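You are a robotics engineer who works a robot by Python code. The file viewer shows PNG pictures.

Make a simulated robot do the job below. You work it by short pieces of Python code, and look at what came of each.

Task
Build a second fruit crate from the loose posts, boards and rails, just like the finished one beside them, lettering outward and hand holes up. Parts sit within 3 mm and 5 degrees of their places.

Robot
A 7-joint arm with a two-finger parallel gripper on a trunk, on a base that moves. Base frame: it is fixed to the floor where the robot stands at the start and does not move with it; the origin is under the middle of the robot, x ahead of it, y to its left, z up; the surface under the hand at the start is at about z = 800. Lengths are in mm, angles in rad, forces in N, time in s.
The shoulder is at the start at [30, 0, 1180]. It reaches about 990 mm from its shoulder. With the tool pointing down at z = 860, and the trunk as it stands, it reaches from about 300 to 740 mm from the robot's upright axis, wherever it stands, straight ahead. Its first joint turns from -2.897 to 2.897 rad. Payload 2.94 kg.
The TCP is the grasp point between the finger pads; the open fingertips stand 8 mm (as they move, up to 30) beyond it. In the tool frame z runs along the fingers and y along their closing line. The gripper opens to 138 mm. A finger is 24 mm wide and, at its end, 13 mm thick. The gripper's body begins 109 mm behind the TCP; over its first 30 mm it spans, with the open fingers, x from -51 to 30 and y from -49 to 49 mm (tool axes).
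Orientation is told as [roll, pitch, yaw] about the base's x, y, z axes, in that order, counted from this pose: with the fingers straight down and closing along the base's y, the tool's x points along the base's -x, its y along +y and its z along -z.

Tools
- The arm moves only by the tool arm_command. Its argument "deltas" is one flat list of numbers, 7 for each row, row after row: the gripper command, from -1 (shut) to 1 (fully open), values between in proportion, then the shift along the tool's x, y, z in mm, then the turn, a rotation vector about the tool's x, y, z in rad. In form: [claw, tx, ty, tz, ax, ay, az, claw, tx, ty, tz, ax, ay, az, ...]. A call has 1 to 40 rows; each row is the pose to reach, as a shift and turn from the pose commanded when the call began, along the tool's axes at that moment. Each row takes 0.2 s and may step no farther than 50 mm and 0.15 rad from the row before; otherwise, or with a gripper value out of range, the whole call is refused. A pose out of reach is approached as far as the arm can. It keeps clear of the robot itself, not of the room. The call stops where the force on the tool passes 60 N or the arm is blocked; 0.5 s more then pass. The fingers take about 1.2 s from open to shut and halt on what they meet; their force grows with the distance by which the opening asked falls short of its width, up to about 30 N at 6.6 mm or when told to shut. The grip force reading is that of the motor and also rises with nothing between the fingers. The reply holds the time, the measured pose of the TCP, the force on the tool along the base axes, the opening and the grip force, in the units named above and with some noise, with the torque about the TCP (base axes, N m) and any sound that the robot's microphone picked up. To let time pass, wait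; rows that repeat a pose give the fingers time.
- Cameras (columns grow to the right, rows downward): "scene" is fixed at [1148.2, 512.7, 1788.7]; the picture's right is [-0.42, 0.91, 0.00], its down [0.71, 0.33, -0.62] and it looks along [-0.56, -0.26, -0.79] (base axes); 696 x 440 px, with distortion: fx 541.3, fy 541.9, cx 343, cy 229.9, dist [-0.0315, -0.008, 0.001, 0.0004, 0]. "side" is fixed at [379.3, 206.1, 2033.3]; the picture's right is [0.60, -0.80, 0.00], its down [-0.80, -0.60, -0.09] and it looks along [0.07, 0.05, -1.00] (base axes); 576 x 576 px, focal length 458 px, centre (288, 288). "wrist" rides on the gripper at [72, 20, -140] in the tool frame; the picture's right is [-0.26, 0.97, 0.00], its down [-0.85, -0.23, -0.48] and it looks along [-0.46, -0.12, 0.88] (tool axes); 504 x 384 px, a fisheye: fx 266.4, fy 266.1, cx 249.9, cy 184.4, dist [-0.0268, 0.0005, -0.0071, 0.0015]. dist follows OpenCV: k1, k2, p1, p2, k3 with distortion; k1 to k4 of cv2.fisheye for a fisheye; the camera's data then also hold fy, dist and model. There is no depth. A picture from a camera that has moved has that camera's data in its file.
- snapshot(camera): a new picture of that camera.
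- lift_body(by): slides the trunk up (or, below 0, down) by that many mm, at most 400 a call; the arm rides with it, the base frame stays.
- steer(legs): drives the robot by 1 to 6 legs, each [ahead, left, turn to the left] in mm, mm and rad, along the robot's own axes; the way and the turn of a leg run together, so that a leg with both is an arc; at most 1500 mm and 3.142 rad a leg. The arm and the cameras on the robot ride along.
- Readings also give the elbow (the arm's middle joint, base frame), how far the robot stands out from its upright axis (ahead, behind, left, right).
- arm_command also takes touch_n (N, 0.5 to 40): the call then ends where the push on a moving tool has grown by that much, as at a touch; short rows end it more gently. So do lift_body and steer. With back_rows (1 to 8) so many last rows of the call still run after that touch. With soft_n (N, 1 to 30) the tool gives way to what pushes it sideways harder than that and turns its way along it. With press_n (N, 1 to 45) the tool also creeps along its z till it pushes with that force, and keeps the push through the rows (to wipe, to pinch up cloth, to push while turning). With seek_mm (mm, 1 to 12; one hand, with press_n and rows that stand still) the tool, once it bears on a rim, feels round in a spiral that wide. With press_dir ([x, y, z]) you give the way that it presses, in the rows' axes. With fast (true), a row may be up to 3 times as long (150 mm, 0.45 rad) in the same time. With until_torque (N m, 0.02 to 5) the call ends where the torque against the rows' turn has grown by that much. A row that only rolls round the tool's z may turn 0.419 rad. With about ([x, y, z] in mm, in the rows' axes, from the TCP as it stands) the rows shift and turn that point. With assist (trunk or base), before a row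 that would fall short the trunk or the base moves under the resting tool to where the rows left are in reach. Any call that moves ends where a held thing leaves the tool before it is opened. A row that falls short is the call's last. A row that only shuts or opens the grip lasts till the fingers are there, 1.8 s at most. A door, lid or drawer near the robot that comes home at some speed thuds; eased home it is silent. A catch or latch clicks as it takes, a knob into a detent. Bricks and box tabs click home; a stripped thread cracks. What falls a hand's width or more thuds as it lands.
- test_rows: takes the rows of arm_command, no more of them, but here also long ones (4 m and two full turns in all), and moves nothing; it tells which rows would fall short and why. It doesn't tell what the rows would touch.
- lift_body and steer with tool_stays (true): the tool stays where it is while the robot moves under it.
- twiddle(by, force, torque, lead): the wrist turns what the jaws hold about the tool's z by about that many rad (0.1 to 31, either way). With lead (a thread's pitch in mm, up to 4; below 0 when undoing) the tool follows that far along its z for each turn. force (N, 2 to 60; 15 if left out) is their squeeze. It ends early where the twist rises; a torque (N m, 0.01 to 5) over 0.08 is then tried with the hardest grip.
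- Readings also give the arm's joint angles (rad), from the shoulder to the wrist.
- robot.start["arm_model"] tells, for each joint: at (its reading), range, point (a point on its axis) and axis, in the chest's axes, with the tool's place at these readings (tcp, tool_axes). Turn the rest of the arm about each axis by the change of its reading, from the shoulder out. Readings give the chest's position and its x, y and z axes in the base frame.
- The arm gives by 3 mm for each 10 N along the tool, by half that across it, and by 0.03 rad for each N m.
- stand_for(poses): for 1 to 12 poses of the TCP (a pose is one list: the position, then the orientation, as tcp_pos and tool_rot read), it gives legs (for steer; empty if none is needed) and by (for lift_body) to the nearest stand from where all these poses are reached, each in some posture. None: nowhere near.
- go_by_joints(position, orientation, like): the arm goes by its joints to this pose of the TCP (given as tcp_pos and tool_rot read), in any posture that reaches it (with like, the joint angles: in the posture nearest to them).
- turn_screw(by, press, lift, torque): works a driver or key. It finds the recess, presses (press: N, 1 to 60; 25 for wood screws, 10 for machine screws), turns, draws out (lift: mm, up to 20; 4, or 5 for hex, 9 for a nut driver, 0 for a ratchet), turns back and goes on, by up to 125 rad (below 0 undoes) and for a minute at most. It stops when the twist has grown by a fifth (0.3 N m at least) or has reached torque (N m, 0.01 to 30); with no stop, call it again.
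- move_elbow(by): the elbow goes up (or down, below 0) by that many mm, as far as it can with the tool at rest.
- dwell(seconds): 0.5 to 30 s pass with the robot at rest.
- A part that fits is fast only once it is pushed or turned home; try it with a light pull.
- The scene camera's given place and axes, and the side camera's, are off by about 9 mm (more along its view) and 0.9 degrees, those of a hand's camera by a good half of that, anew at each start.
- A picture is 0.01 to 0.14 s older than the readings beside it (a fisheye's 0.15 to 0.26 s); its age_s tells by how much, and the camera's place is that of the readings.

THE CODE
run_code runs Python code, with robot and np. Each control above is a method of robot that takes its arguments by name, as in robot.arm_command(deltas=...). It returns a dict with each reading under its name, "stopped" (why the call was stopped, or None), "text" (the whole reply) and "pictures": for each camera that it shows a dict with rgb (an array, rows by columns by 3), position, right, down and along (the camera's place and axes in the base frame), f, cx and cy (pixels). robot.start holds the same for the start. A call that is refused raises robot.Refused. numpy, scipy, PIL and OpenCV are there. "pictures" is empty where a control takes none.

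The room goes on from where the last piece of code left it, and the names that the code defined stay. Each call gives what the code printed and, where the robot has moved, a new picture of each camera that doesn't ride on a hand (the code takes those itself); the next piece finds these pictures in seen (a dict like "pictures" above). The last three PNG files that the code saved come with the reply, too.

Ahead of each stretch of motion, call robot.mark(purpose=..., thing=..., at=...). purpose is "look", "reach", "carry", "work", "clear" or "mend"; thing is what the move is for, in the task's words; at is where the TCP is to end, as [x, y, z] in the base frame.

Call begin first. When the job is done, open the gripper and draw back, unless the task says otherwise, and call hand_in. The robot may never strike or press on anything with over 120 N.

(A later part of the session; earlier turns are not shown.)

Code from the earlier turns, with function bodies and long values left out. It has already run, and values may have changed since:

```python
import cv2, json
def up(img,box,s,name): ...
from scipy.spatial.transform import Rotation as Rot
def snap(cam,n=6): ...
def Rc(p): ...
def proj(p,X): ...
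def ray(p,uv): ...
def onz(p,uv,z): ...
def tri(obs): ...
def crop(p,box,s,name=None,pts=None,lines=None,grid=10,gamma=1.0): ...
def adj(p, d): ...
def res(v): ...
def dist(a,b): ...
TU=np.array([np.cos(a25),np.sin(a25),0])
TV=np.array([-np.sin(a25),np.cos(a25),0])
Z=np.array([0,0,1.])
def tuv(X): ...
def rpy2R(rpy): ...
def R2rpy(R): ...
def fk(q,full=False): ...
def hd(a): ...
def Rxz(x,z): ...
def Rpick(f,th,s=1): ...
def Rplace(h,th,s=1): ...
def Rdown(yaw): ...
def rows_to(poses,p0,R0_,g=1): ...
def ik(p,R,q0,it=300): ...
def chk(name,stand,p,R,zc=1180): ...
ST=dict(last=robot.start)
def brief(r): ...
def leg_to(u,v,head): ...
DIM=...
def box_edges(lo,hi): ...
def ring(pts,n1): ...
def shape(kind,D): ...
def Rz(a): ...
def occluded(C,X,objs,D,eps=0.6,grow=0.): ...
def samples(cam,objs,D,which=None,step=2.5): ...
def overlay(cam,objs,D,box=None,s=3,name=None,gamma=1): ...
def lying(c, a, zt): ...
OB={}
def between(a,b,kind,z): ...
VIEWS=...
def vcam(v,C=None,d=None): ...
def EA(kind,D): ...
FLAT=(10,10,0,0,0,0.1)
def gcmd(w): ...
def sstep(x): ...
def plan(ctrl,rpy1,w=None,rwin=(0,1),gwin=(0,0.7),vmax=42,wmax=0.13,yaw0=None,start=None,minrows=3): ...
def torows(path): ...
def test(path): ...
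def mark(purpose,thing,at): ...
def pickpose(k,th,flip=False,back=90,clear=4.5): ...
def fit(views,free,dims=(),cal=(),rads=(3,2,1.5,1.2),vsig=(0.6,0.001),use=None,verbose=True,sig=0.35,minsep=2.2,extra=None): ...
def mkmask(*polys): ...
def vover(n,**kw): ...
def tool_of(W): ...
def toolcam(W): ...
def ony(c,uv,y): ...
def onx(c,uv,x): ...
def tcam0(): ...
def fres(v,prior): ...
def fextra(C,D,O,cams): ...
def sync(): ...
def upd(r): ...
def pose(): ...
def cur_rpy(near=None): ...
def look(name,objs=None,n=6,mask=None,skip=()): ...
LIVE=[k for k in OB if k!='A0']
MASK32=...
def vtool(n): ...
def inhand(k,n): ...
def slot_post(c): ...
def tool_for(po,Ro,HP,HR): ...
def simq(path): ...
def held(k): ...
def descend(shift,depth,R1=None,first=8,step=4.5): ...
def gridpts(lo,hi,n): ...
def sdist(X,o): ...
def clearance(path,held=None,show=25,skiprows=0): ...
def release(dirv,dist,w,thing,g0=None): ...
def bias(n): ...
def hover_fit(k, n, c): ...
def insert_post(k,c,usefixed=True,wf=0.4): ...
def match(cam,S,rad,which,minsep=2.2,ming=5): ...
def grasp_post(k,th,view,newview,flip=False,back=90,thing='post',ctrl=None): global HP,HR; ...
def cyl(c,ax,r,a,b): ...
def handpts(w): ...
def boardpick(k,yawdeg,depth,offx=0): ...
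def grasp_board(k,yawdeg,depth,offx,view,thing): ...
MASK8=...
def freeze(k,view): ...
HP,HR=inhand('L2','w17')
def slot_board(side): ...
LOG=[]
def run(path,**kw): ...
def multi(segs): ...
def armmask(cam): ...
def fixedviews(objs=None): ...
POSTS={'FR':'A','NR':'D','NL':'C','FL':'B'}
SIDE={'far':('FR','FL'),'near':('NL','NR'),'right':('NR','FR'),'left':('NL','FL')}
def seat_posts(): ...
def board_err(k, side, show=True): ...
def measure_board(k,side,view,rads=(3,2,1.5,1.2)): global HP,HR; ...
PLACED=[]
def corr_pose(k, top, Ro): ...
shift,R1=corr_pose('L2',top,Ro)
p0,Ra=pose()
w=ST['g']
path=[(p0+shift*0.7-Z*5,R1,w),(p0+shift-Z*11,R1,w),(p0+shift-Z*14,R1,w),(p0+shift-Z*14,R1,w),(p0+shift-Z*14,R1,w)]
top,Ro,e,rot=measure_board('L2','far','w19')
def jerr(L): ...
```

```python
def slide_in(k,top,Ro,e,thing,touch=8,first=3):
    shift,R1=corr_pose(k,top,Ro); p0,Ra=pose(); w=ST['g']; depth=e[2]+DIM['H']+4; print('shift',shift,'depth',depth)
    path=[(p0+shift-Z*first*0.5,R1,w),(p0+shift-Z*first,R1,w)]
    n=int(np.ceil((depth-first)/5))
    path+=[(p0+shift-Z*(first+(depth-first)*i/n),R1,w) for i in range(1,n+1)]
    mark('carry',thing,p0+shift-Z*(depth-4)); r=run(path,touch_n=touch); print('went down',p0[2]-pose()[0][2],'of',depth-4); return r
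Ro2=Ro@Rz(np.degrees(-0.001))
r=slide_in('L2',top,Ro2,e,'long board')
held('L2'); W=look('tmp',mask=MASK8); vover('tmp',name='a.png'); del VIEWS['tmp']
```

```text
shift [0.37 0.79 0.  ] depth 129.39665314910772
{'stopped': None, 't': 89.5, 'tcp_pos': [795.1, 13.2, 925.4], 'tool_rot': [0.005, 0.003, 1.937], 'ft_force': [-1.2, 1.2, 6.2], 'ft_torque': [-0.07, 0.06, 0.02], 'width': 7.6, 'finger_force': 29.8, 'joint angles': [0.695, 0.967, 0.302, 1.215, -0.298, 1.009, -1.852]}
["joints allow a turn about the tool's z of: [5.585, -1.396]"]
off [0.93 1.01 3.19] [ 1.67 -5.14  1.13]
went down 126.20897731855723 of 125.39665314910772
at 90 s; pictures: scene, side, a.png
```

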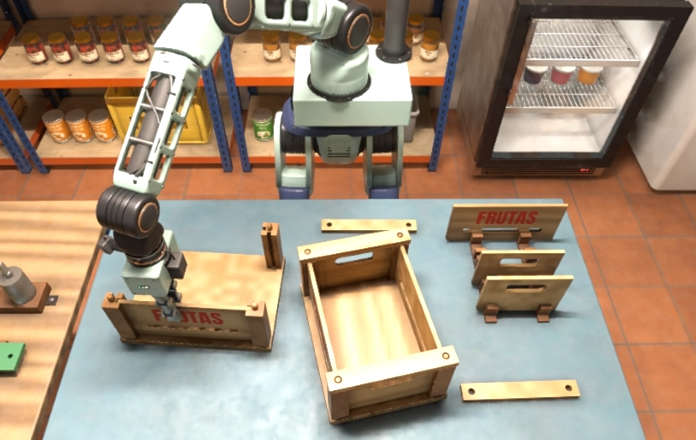

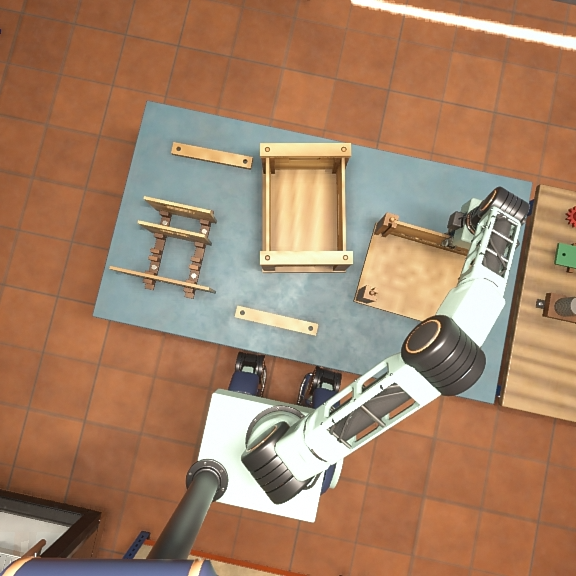

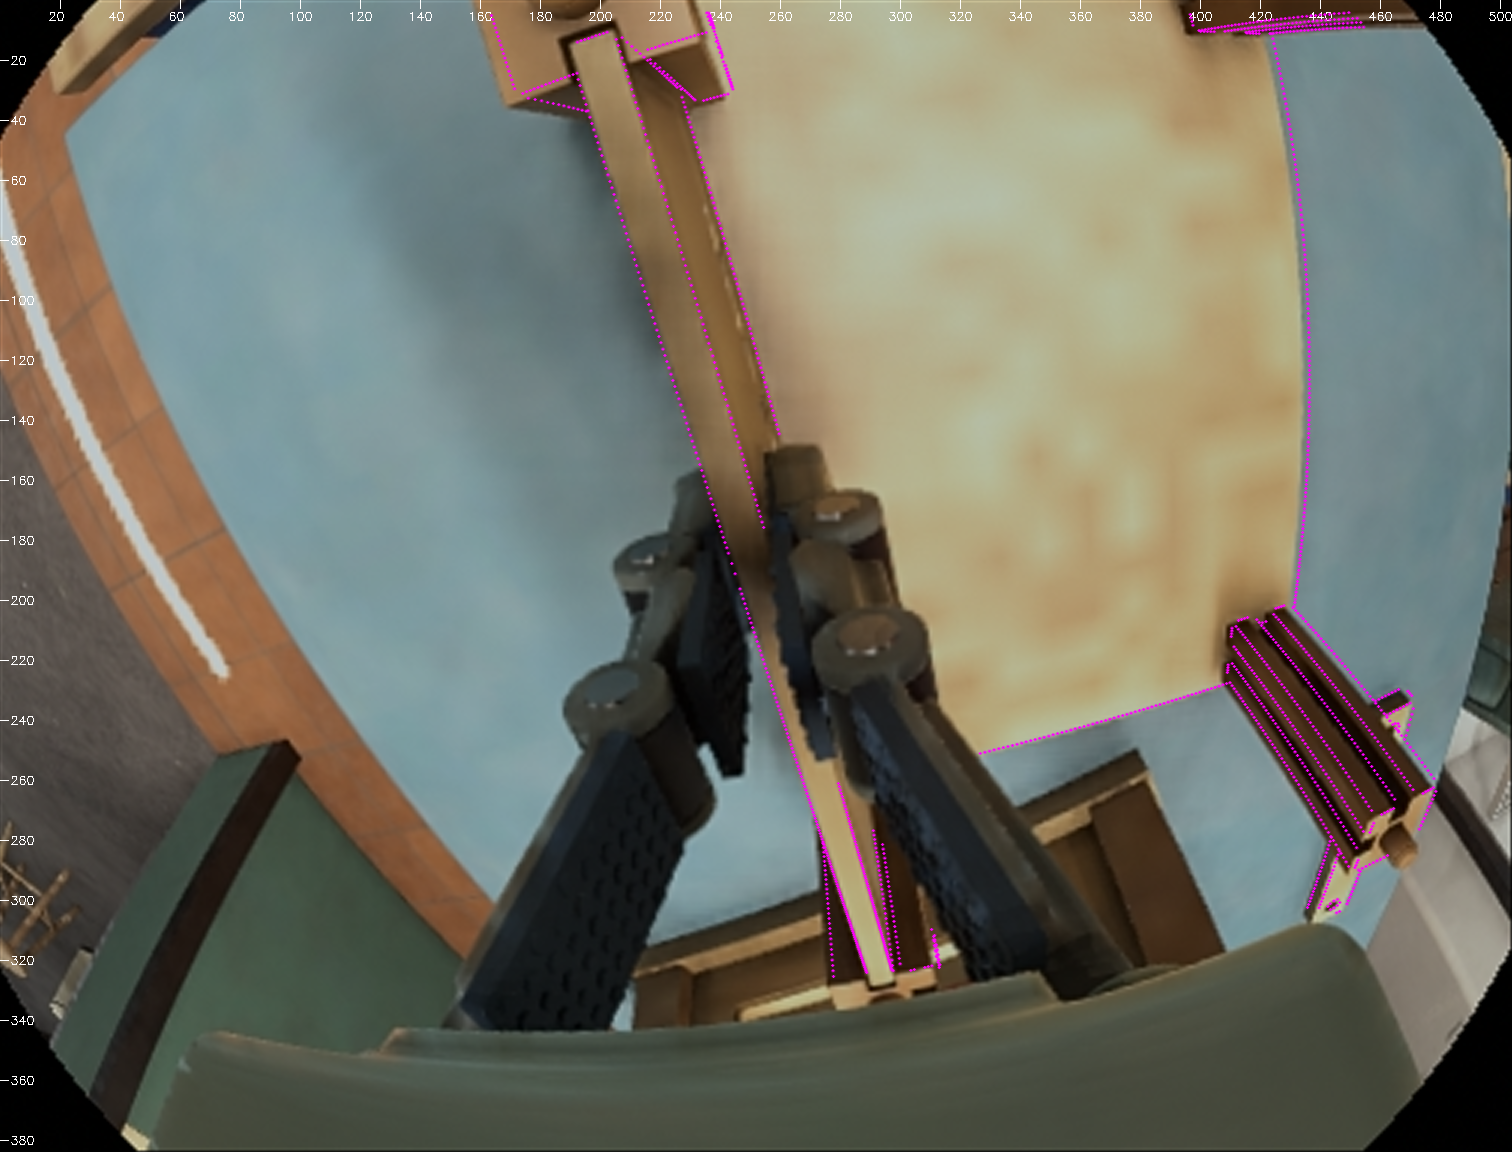

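```python
def placed(k,side):
    po,Ro=slot_board(side)
    if OB[k]['R'][:,0]@Ro[:,0]<0: Ro=Ro@Rz(180)
    OB[k]=dict(kind=OB[k]['kind'],p=po,R=Ro); PLACED.append(k)
placed('L2','far')
release(Z,58,34,'long board')
def reach_board(k,yawdeg,depth,offx,view,thing):
    pG,eG=boardpick(k,yawdeg,depth,offx); pre=pG+Z*(depth+15); p0,Ra=pose()
    path=plan([p0+Z*45,(p0+pre)/2*[1,1,0]+Z*1030,pre+Z*65,pre],eG,w=34,rwin=(0.05,0.85),yaw0=cur_rpy(0.436)[2]); path+=[path[-1]]*2
    clearance(path+[(pG,rpy2R(eG),34)],show=25)
    if test(path):
        mark('reach',thing,pG); run(path)
        W=look(view,mask=MASK32,skip=('A','B','C','D','plate')+tuple(PLACED))
        fit([view],{},vsig=(1.5,0.002),rads=(4,3,2,1.5)); vover(view,name='a.png',gamma=0.8); print(bias(view))
reach_board('L1',115,40,20,'w20','long board')
```

```text
{'stopped': None, 't': 92.0, 'tcp_pos': [795.6, 13.6, 979.4], 'tool_rot': [0.008, 0.002, 1.936], 'ft_force': [0.4, 0.6, -0.3], 'ft_torque': [-0.01, 0.01, 0.01], 'width': 33.6, 'finger_force': 0.1, 'joint angles': [0.702, 0.888, 0.318, 1.192, -0.279, 1.107, -1.864]}
["joints allow a turn about the tool's z of: [5.411, -1.396]"]
off [-0.01 -0.94 -3.31] [-1.75  2.5  -0.48]
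('fing', 'L1') [(19, 20), (20, 20), (21, 20), (22, 13)]
q end [-0.48  0.64  0.48  1.96 -0.47  0.65 -0.3 ] q min [-0.48  0.29  0.32  1.23 -0.47  0.65 -1.85] q max [ 0.7   0.85  0.59  2.11 -0.2   1.11 -0.3 ]
22 rows: every row is in reach
{'stopped': None, 't': 96.7, 'tcp_pos': [291.5, 499.8, 973.0], 'tool_rot': [0.002, 0.001, 2.009], 'ft_force': [1.2, 0.2, -0.9], 'ft_torque': [-0.02, 0.02, -0.03], 'width': 33.6, 'finger_force': 0.1, 'joint angles': [-0.431, 0.522, 0.541, 1.958, -0.377, 0.763, -0.377]}
['mean force: [0.16, 0.18, -0.5]', "joints allow a turn about the tool's z of: [4.538, -3.142]"]
off [-3.27 -1.86  2.12] [-0.75  1.74  4.03]
w20 L1 311 0.23|S1 162 0.17|S2 185 0.13|r2 183 0.09 [ 0.43 -0.73 -1.18 -0.95  0.79 -0.23]
[-0.36 -1.16  0.76]
at 97 s; pictures: scene, side, a.png
```

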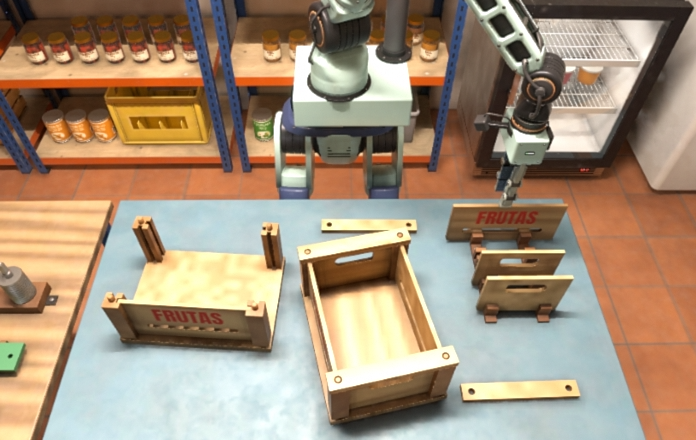

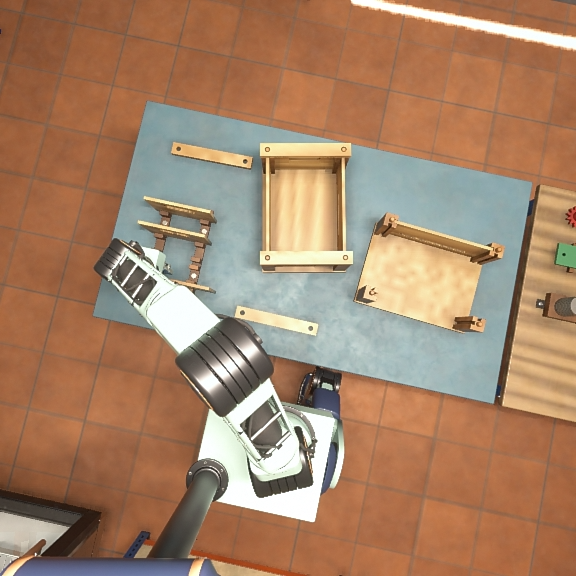

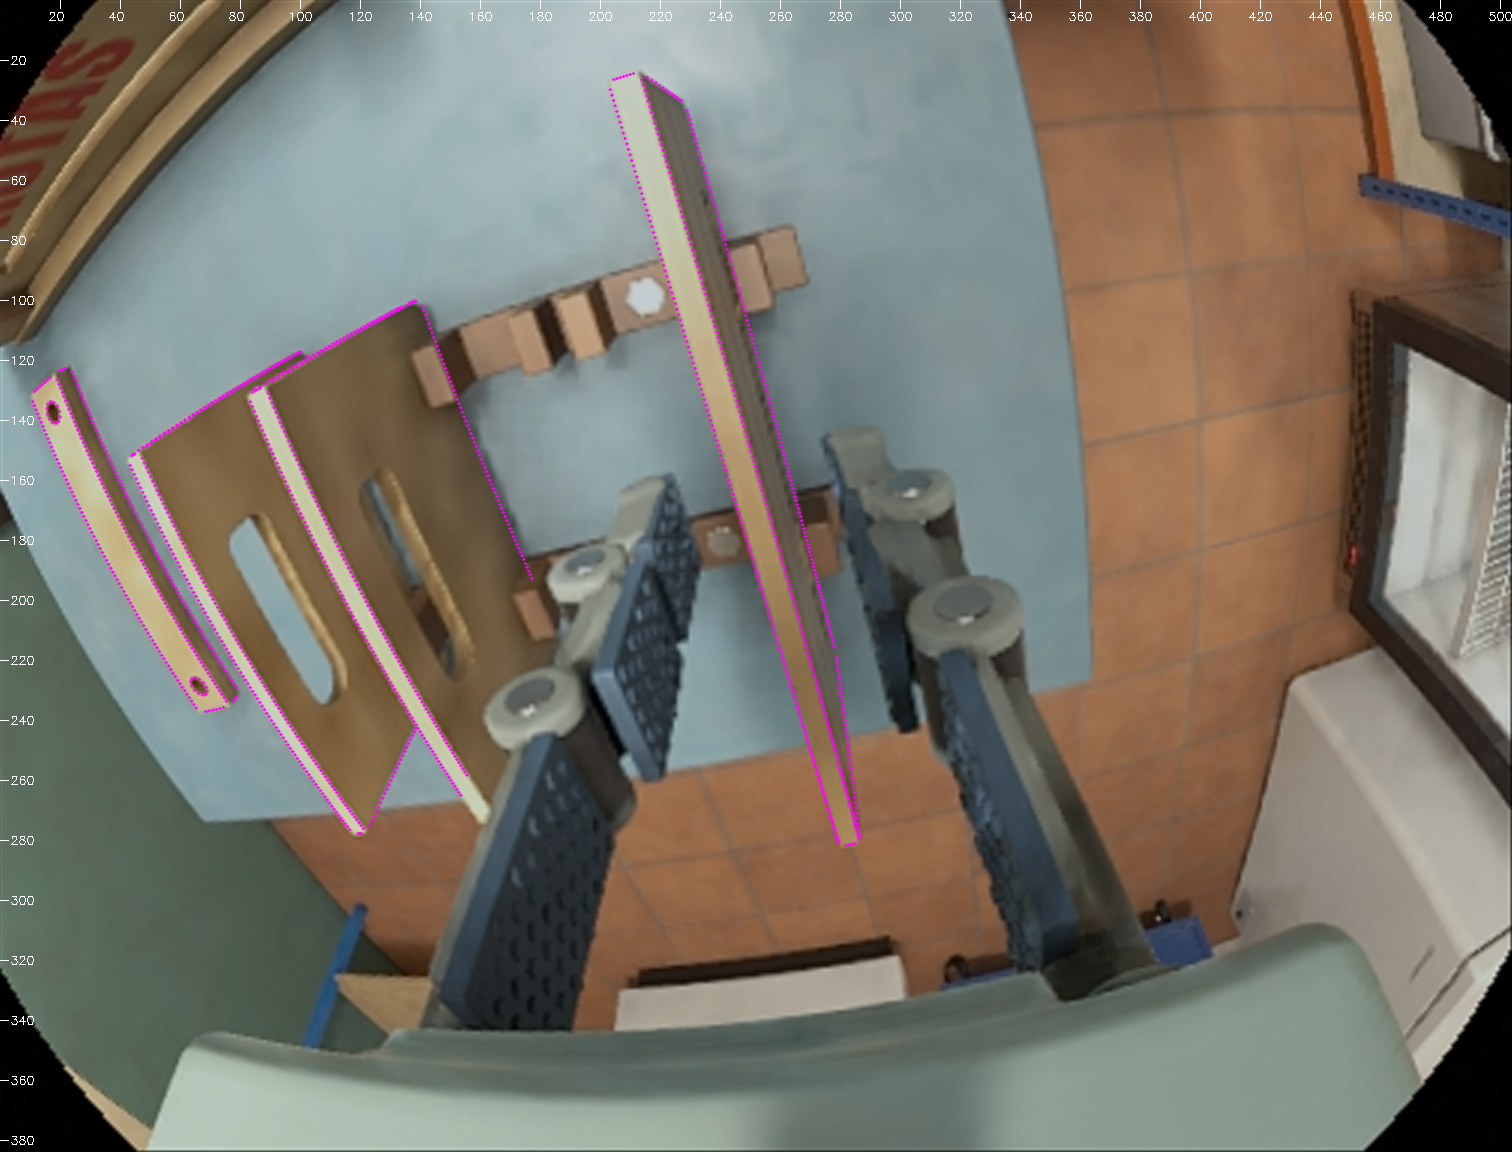

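```python
def take_board(k,yawdeg,depth,offx,view,newview,thing):
    global HP,HR
    grasp_board(k,yawdeg,depth,offx,view,thing)
    W=look(newview,mask=MASK8,skip=('A','B','C','D','plate')+tuple(PLACED)); VIEWS[newview]['d']=VIEWS[view]['d'].copy()
    freeze(k,newview); OB[k]['pivot']=np.array([0,0,80.])
    fit([newview],{k:(2,2,0.3,0.01,0.01,0.01)},vsig=(1.5,0.002),rads=(3,2,1.5,1.2))
    HP,HR=inhand(k,newview); print(HP,HR.round(4).tolist()); vover(newview,name='a.png',gamma=0.8)
    OB[k+'_g']=dict(OB[k]); VIEWS[newview]['objs']=[k+'_g' if x==k else x for x in VIEWS[newview]['objs']]
take_board('L1',115,40,20,'w20','w21','long board')
po,Ro=slot_board('near'); pT,eT=tool_for(po,Ro,HP,HR); print(po,pT,eT)
print('lettered face (board -y) will face',tuv(-Ro[:,1]))
p0,Ra=pose(); hov=pT+Z*(DIM['H']+20)
path=plan([p0+Z*140,p0+Z*235,(p0+hov)/2*[1,1,0]+Z*1115,hov+Z*35,hov+Z*60,hov],eT,rwin=(0.17,0.9),vmax=44,wmax=0.14,yaw0=2.0); path+=[path[-1]]*2
clearance(path,held='L1',show=30); test(path)
```

```text
('fing', 'L1') [(0, 14), (1, 12), (2, 13), (3, 12), (4, 12)]
q end [-0.49  0.64  0.46  1.96 -0.46  0.64 -0.31] q min [-0.49  0.54  0.46  1.96 -0.46  0.64 -0.36] q max [-0.44  0.64  0.53  1.96 -0.39  0.75 -0.31]
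7 rows: every row is in reach
{'stopped': None, 't': 98.8, 'tcp_pos': [295.1, 504.1, 916.4], 'tool_rot': [0.001, -0.002, 2.005], 'ft_force': [1.3, -0.4, 0.3], 'ft_torque': [0.01, -0.01, 0.0], 'width': 7.3, 'finger_force': 29.6, 'joint angles': [-0.487, 0.642, 0.464, 1.96, -0.457, 0.646, -0.319]}
['mean force: [0.36, 0.03, 0.36]', "joints allow a turn about the tool's z of: [4.538, -3.142]"]
off [0.97 1.13 1.07] [ 0.48  1.94 -1.69]
w21 L1 272 0.18|S1 229 0.14|S2 195 0.09|r2 35 0.07 [ 0.15 -1.44 -0.62  2.    1.83 -0.19]
L1 [285.36 521.39 808.74] yaw 114.97 z-axis [0.0135, 0.0085, 0.9999] +- [0.17 0.2  0.29 3.03 2.16 1.23]
[-19.79   1.05 107.41] [[-1.0, 0.0022, -0.0018], [0.0023, 0.9999, -0.0123], [0.0018, -0.0123, -0.9999]]
[612.26 -33.21 818.25] [605.47 -14.42 925.62] [-0.01 -0.   -1.21]
lettered face (board -y) will face [[-1.    0.07  0.  ]]
('held', 'table') [(0, 27)]
('held', 'rack') [(0, -9), (1, 28)]
('held', 'C') [(27, 17), (28, 7), (29, 7), (30, 7)]
('held', 'D') [(27, 17), (28, 7), (29, 7), (30, 7)]
q end [ 0.48  0.29 -0.17  1.91  0.05  0.95  0.98] q min [-0.47 -0.07 -0.17  1.89 -0.43  0.69 -0.47] q max [0.48 0.6  0.6  2.2  0.05 1.03 0.98]
31 rows: every row is in reach
at 99 s; pictures: scene, side, a.png
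```

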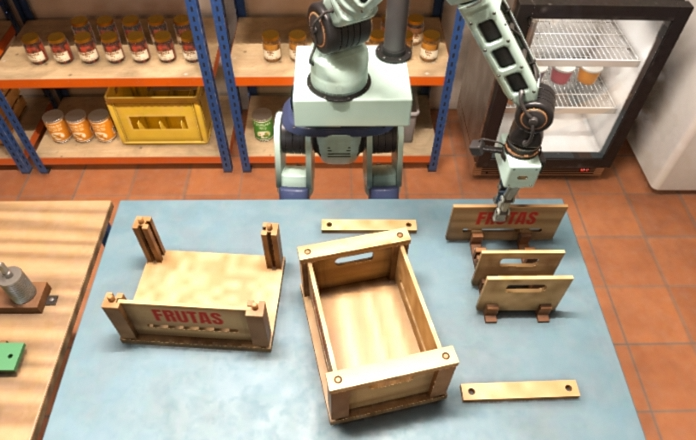

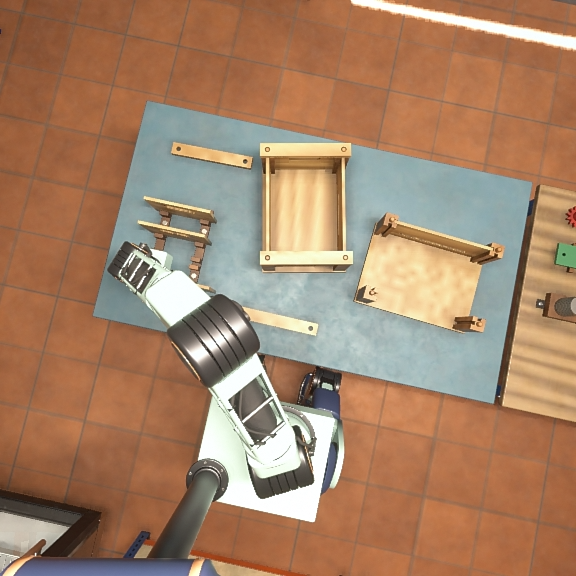

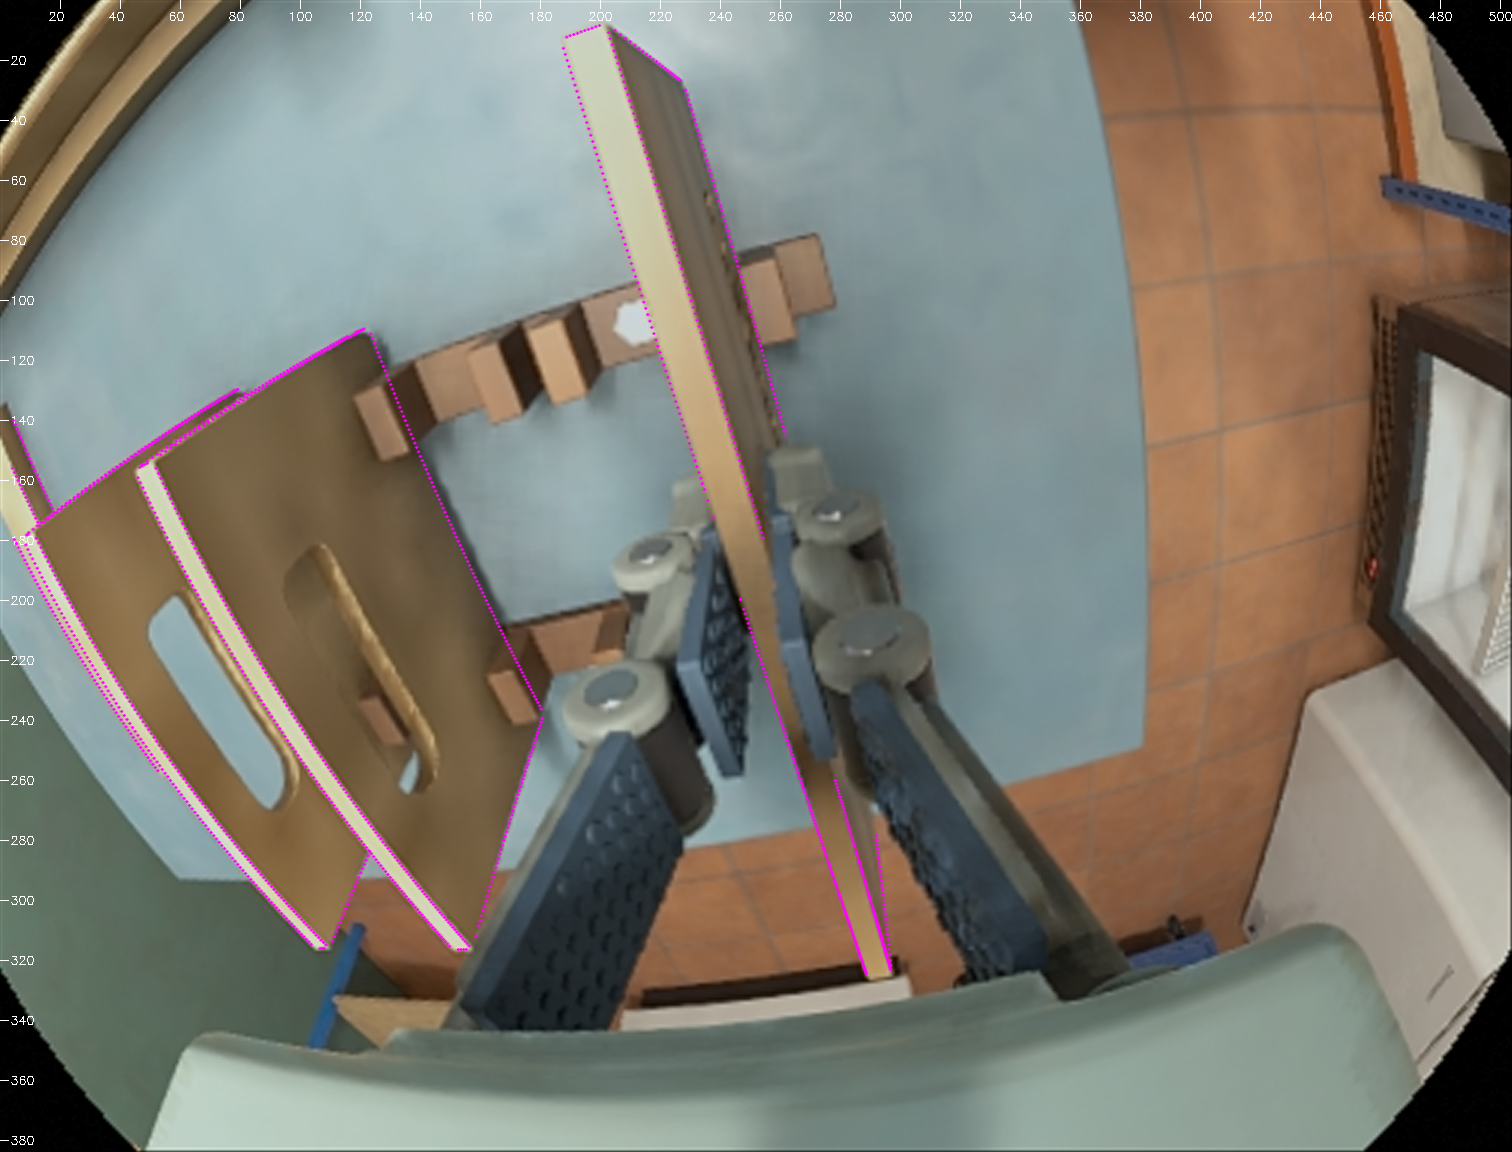

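```python
mark('carry','long board',pT); run(path); held('L1')
W=look('w22',mask=MASK8)
top,Ro,e,rot=measure_board('L1','near','w22',rads=(4,3,2,1.5))
vover('w22',name='a.png',gamma=1); vover('sct',box=(100,160,310,280),s=8,name='b.png');
```

```text
{'stopped': "stopped in row 15: the arm was blocked (arm near the robot's body); the commanded pose is now the measured one", 't': 102.5, 'tcp_pos': [435.6, 268.6, 1109.9], 'tool_rot': [0.003, 0.0, 0.722], 'ft_force': [1.2, -0.5, -1.1], 'ft_torque': [0.01, 0.04, -0.02], 'width': 7.3, 'finger_force': 29.8, 'joint angles': [-0.021, -0.059, 0.19, 2.197, 0.014, 1.0, -0.079]}
["joints allow a turn about the tool's z of: [0.524, -2.793]", 'stops so far: 1', "stopped in row 15: the arm was blocked (arm near the robot's body); the commanded pose is now the measured one"]
off [-167.38  282.04   43.65] [  16.04   -4.96 1931.44]
plate [-0.25 -0.34  0.  ] 20.70892442959267
board bottom - post tops (along, across, up) [352.36  38.8   63.54] rot mrad [   13.84   -10.21 -1215.42] post gap 265.84128387446196
sct A 58 0.20|B 46 0.14|C 74 0.16|D 116 0.12|L1 103 0.23|L2 127 0.21|mrF 172 0.29|mrN 135 0.22|plate 167 0.19 
sdt A 45 0.12|B 39 0.11|C 26 0.07|D 41 0.17|L1 13 0.51|L2 117 0.09|mrF 72 0.05|mrN 33 0.07|plate 28 0.11 
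w22 A 58 0.11|B 94 0.12|C 69 0.07|D 74 0.07|L1 267 0.24|L2 107 0.15|mrF 91 0.14|mrN 118 0.20|plate 123 0.13 [ 1.15 -0.84 -0.66  1.33 -0.64  4.36]
A [833.05 -91.11 818.25] yaw 110.77 z-axis [0.0029, -0.0003, 1.0] +- [0.2  0.2  2.18 2.08 6.71]
B [738.56 156.85 818.25] yaw -158.66 z-axis [-0.0026, 0.0029, 1.0] +- [0.23 0.16 1.85 2.25 6.01]
C [565.17  90.54 818.25] yaw -68.95 z-axis [0.0001, 0.0025, 1.0] +- [0.2  0.17 1.91 2.06 5.61]
D [ 659.54 -157.49  818.25] yaw 20.90 z-axis [0.0014, 0.0013, 1.0] +- [0.17 0.18 2.18 2.03 6.5 ]
L1 [ 451.15  282.16 1002.76] yaw 41.16 z-axis [0.0051, -0.0081, 1.0] +- [0.18 0.16 0.44 2.44 2.2  0.76]
in hand [-20.14   0.65 106.09] [-0.   -3.14  0.01] [-0.0003, -0.0056, -1.0]
board bottom - post tops (along, across, up) [352.16  38.47  65.03] rot mrad [    7.34    -7.01 -1216.32] post gap 265.5641164323233
at 102 s; pictures: scene, side, a.png, b.png
```

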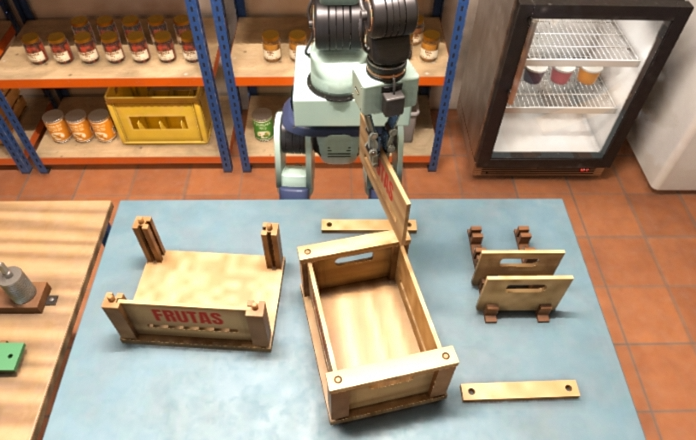

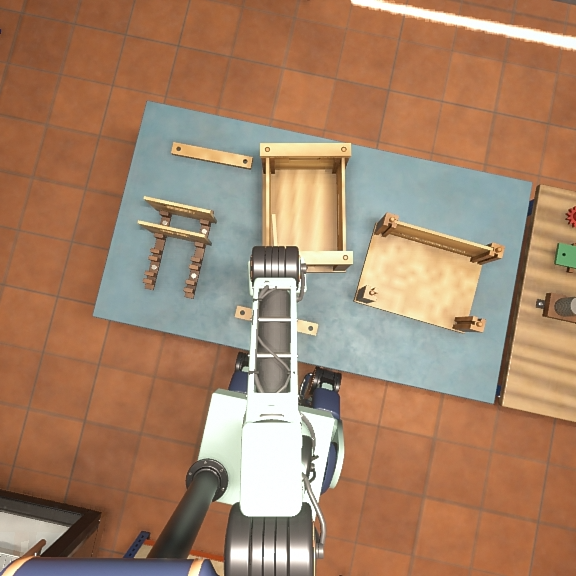

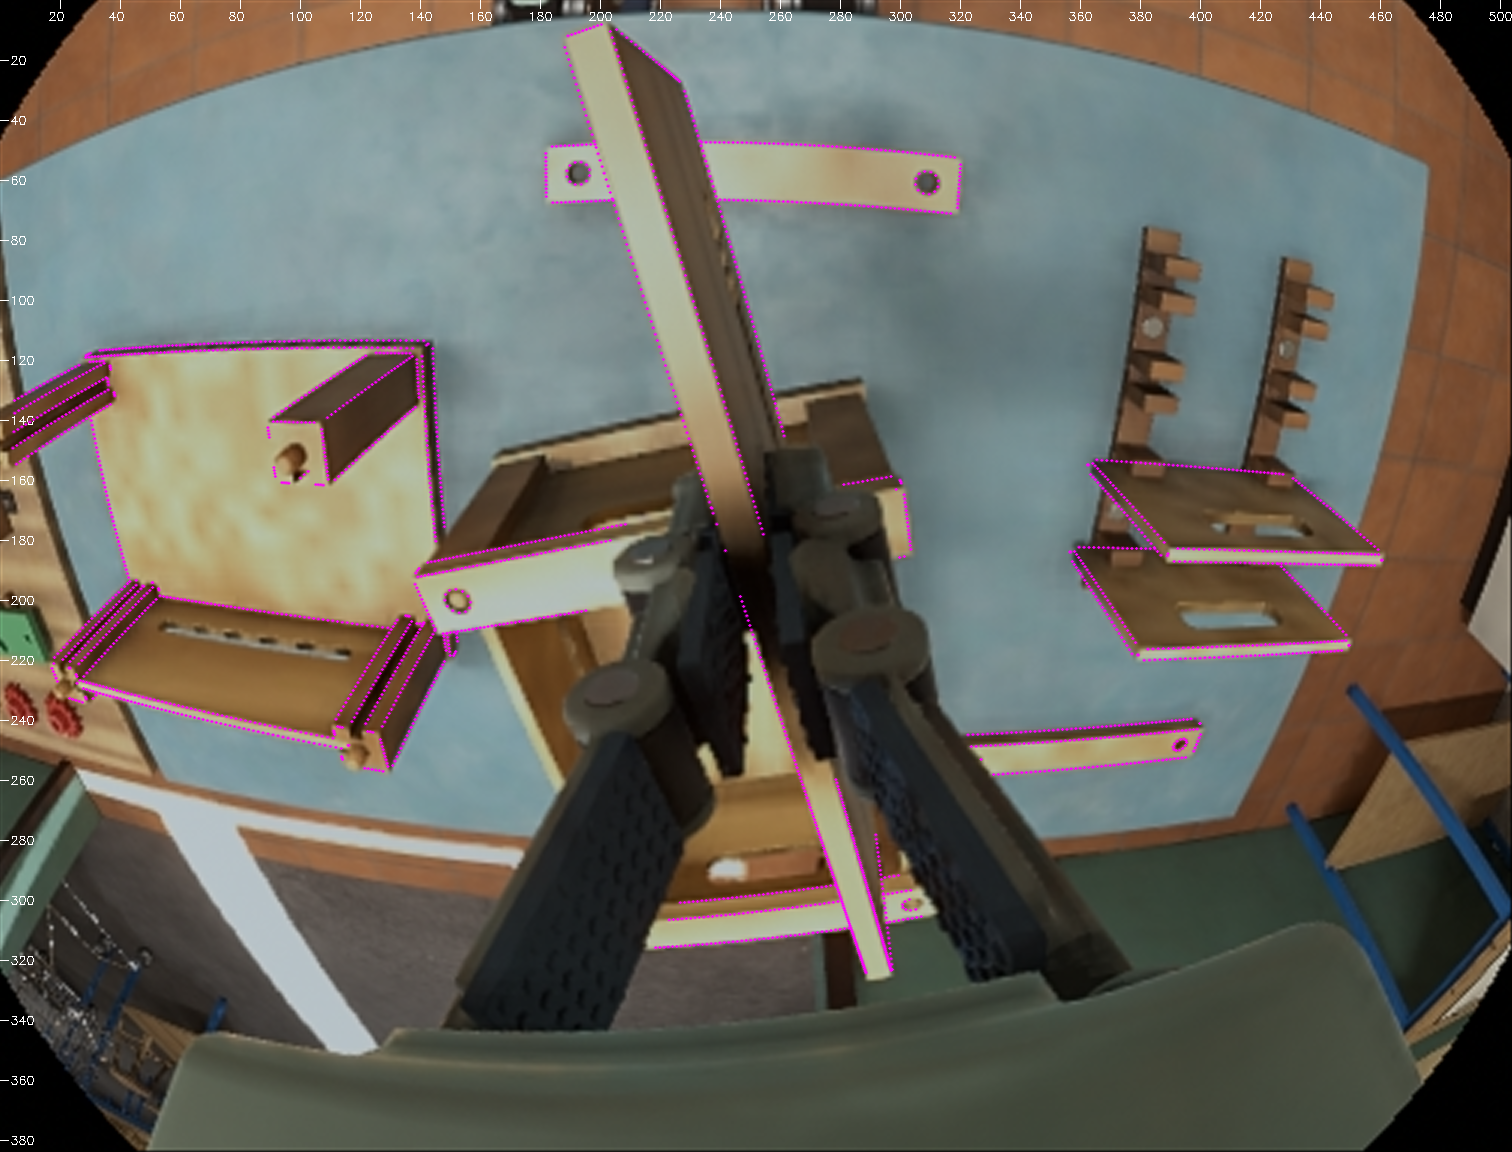

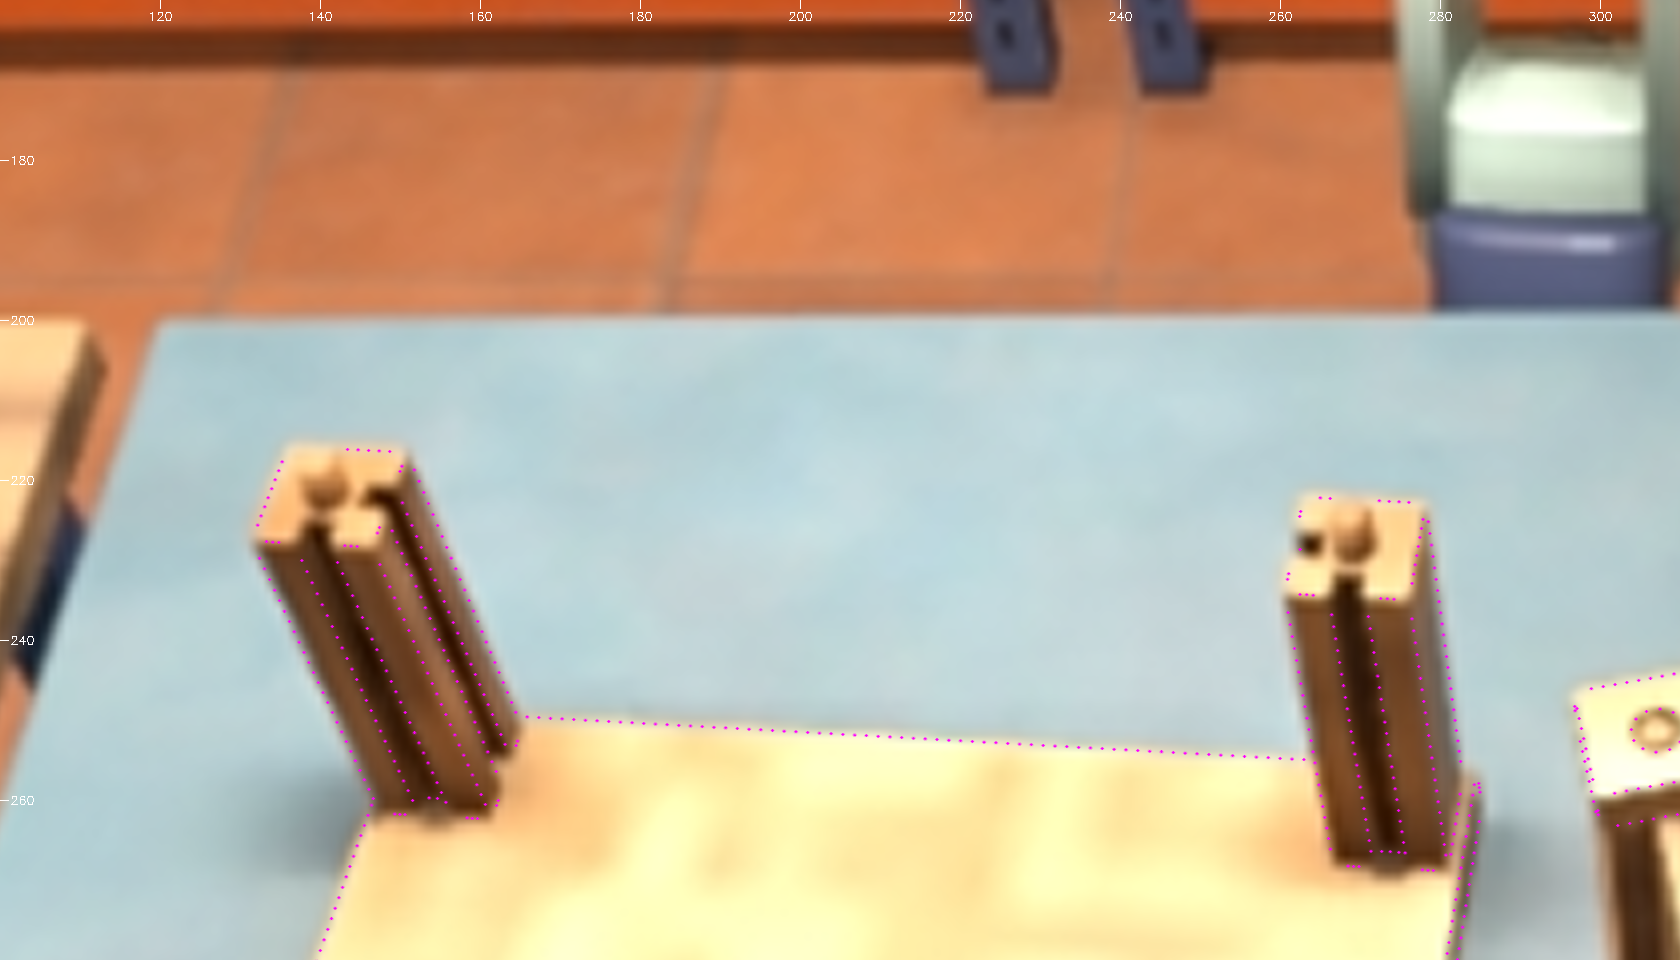

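```python
print(ST['last']['elbow'],ST['last']['chest position'],ST['last']['joint angles'])
po,Ro=slot_board('near'); pT,eT=tool_for(po,Ro,HP,HR)
p0,Ra=pose(); hov=pT+Z*(DIM['H']+20)
path=plan([p0+TU*130-TV*20,(p0+hov)/2*[1,1,0]+Z*1105+TU*90-TV*40,hov+Z*40,hov+Z*50,hov],eT,rwin=(0.02,0.85),vmax=44,wmax=0.14,yaw0=0.7); path+=[path[-1]]*2
clearance(path,held='L1',show=30); print(simq(path)[:,:4].T); test(path)
```

```text
[185.0, 79.4, 1542.1] [150.9, 54.5, 1179.8] [-0.021, -0.059, 0.19, 2.197, 0.014, 1.0, -0.079]
('held', 'C') [(16, 17), (17, 7), (18, 7), (19, 7)]
('held', 'D') [(16, 17), (17, 7), (18, 7), (19, 7)]
q end [ 0.36  0.3  -0.32  1.92  0.11  0.94  0.93] q min [-0.01 -0.01 -0.32  1.88 -0.01  0.94 -0.08] q max [0.36 0.3  0.18 2.15 0.11 1.04 0.93]
[[-0.01  0.02  0.05  0.08  0.12  0.15  0.18  0.21  0.23  0.26  0.28  0.3   0.31  0.33  0.34  0.34  0.36  0.36  0.36  0.36]
 [-0.01  0.06  0.11  0.13  0.15  0.16  0.17  0.18  0.18  0.19  0.2   0.21  0.22  0.23  0.24  0.25  0.28  0.3   0.3   0.3 ]
 [ 0.18  0.15  0.11  0.07  0.04 -0.   -0.04 -0.07 -0.11 -0.14 -0.17 -0.2  -0.23 -0.26 -0.29 -0.31 -0.32 -0.32 -0.32 -0.32]
 [ 2.15  2.07  2.01  1.98  1.96  1.95  1.94  1.93  1.92  1.92  1.91  1.9   1.89  1.89  1.88  1.89  1.91  1.92  1.92  1.92]]
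20 rows: every row is in reach
at 102 s; pictures: scene, side
```

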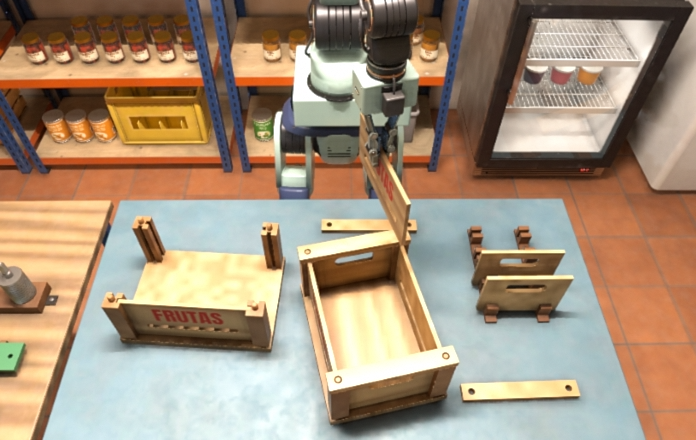

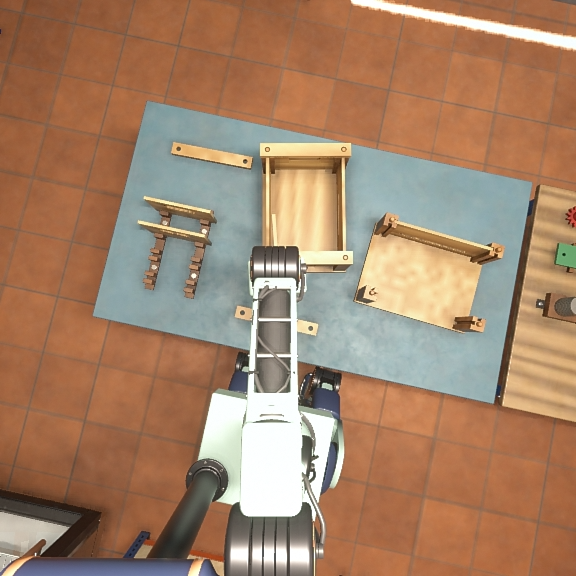

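```python
mark('carry','long board',pT); r=run(path); held('L1')
if not r['stopped']:
    W=look('w23',mask=MASK8)
    top,Ro,e,rot=measure_board('L1','near','w23',rads=(4,3,2,1.5))
    vover('w23',name='a.png',gamma=1); vover('sct',box=(100,160,310,280),s=8,name='b.png');
```

```text
{'stopped': None, 't': 106.6, 'tcp_pos': [603.0, -14.9, 1063.3], 'tool_rot': [-0.005, -0.003, -1.206], 'ft_force': [0.5, -0.5, 0.1], 'ft_torque': [0.01, -0.01, -0.01], 'width': 7.3, 'finger_force': 30.1, 'joint angles': [0.349, 0.295, -0.325, 1.925, 0.106, 0.942, 0.927]}
['mean force: [-0.17, -0.13, -1.18]', "joints allow a turn about the tool's z of: [2.967, -4.189]", 'stops so far: 1']
off [-1.09 -0.74 -0.32] [-3.19 -1.49  2.48]
plate [ 0.23 -0.03  0.  ] 20.731023499969705
board bottom - post tops (along, across, up) [ 0.33 -2.25 19.96] rot mrad [-0.06 -3.59 -3.2 ] post gap 265.84128387446196
sct A 58 0.25|B 46 0.15|C 73 0.12|D 112 0.10|L1 143 0.12|L2 128 0.22|mrF 172 0.29|mrN 156 0.23|plate 168 0.14 
sdt A 38 0.17|B 40 0.09|C 25 0.13|L1 52 0.16|L2 117 0.09|mrF 72 0.05|mrN 73 0.06|plate 4 0.30 
w23 A 121 0.11|B 26 0.20|C 41 0.19|L1 267 0.14|L2 214 0.13|plate 51 0.13 [-0.39  0.23 -0.09  0.11 -1.75  2.21]
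A [833.08 -91.4  818.25] yaw 110.96 z-axis [0.0017, -0.0, 1.0] +- [0.19 0.19 1.84 1.87 5.66]
B [738.56 157.01 818.25] yaw -158.62 z-axis [-0.0015, 0.0014, 1.0] +- [0.21 0.19 2.01 2.11 5.89]
C [565.26  90.52 818.25] yaw -68.67 z-axis [-0.0002, -0.0007, 1.0] +- [0.19 0.19 1.88 1.82 5.7 ]
D [ 659.41 -157.68  818.25] yaw 21.01 z-axis [0.0013, 0.0033, 1.0] +- [0.23 0.27 2.64 2.49 9.14]
L1 [610.03 -34.18 956.23] yaw -69.37 z-axis [-0.0022, -0.0002, 1.0] +- [0.12 0.15 0.22 1.94 1.34 0.72]
in hand [-19.5    0.57 107.51] [-0.   -3.14  0.01] [-0.003, -0.0079, -1.0]
board bottom - post tops (along, across, up) [-0.14 -2.48 18.51] rot mrad [ 2.1  -0.56 -3.78] post gap 265.07130617012973
at 107 s; pictures: scene, side, a.png, b.png
```

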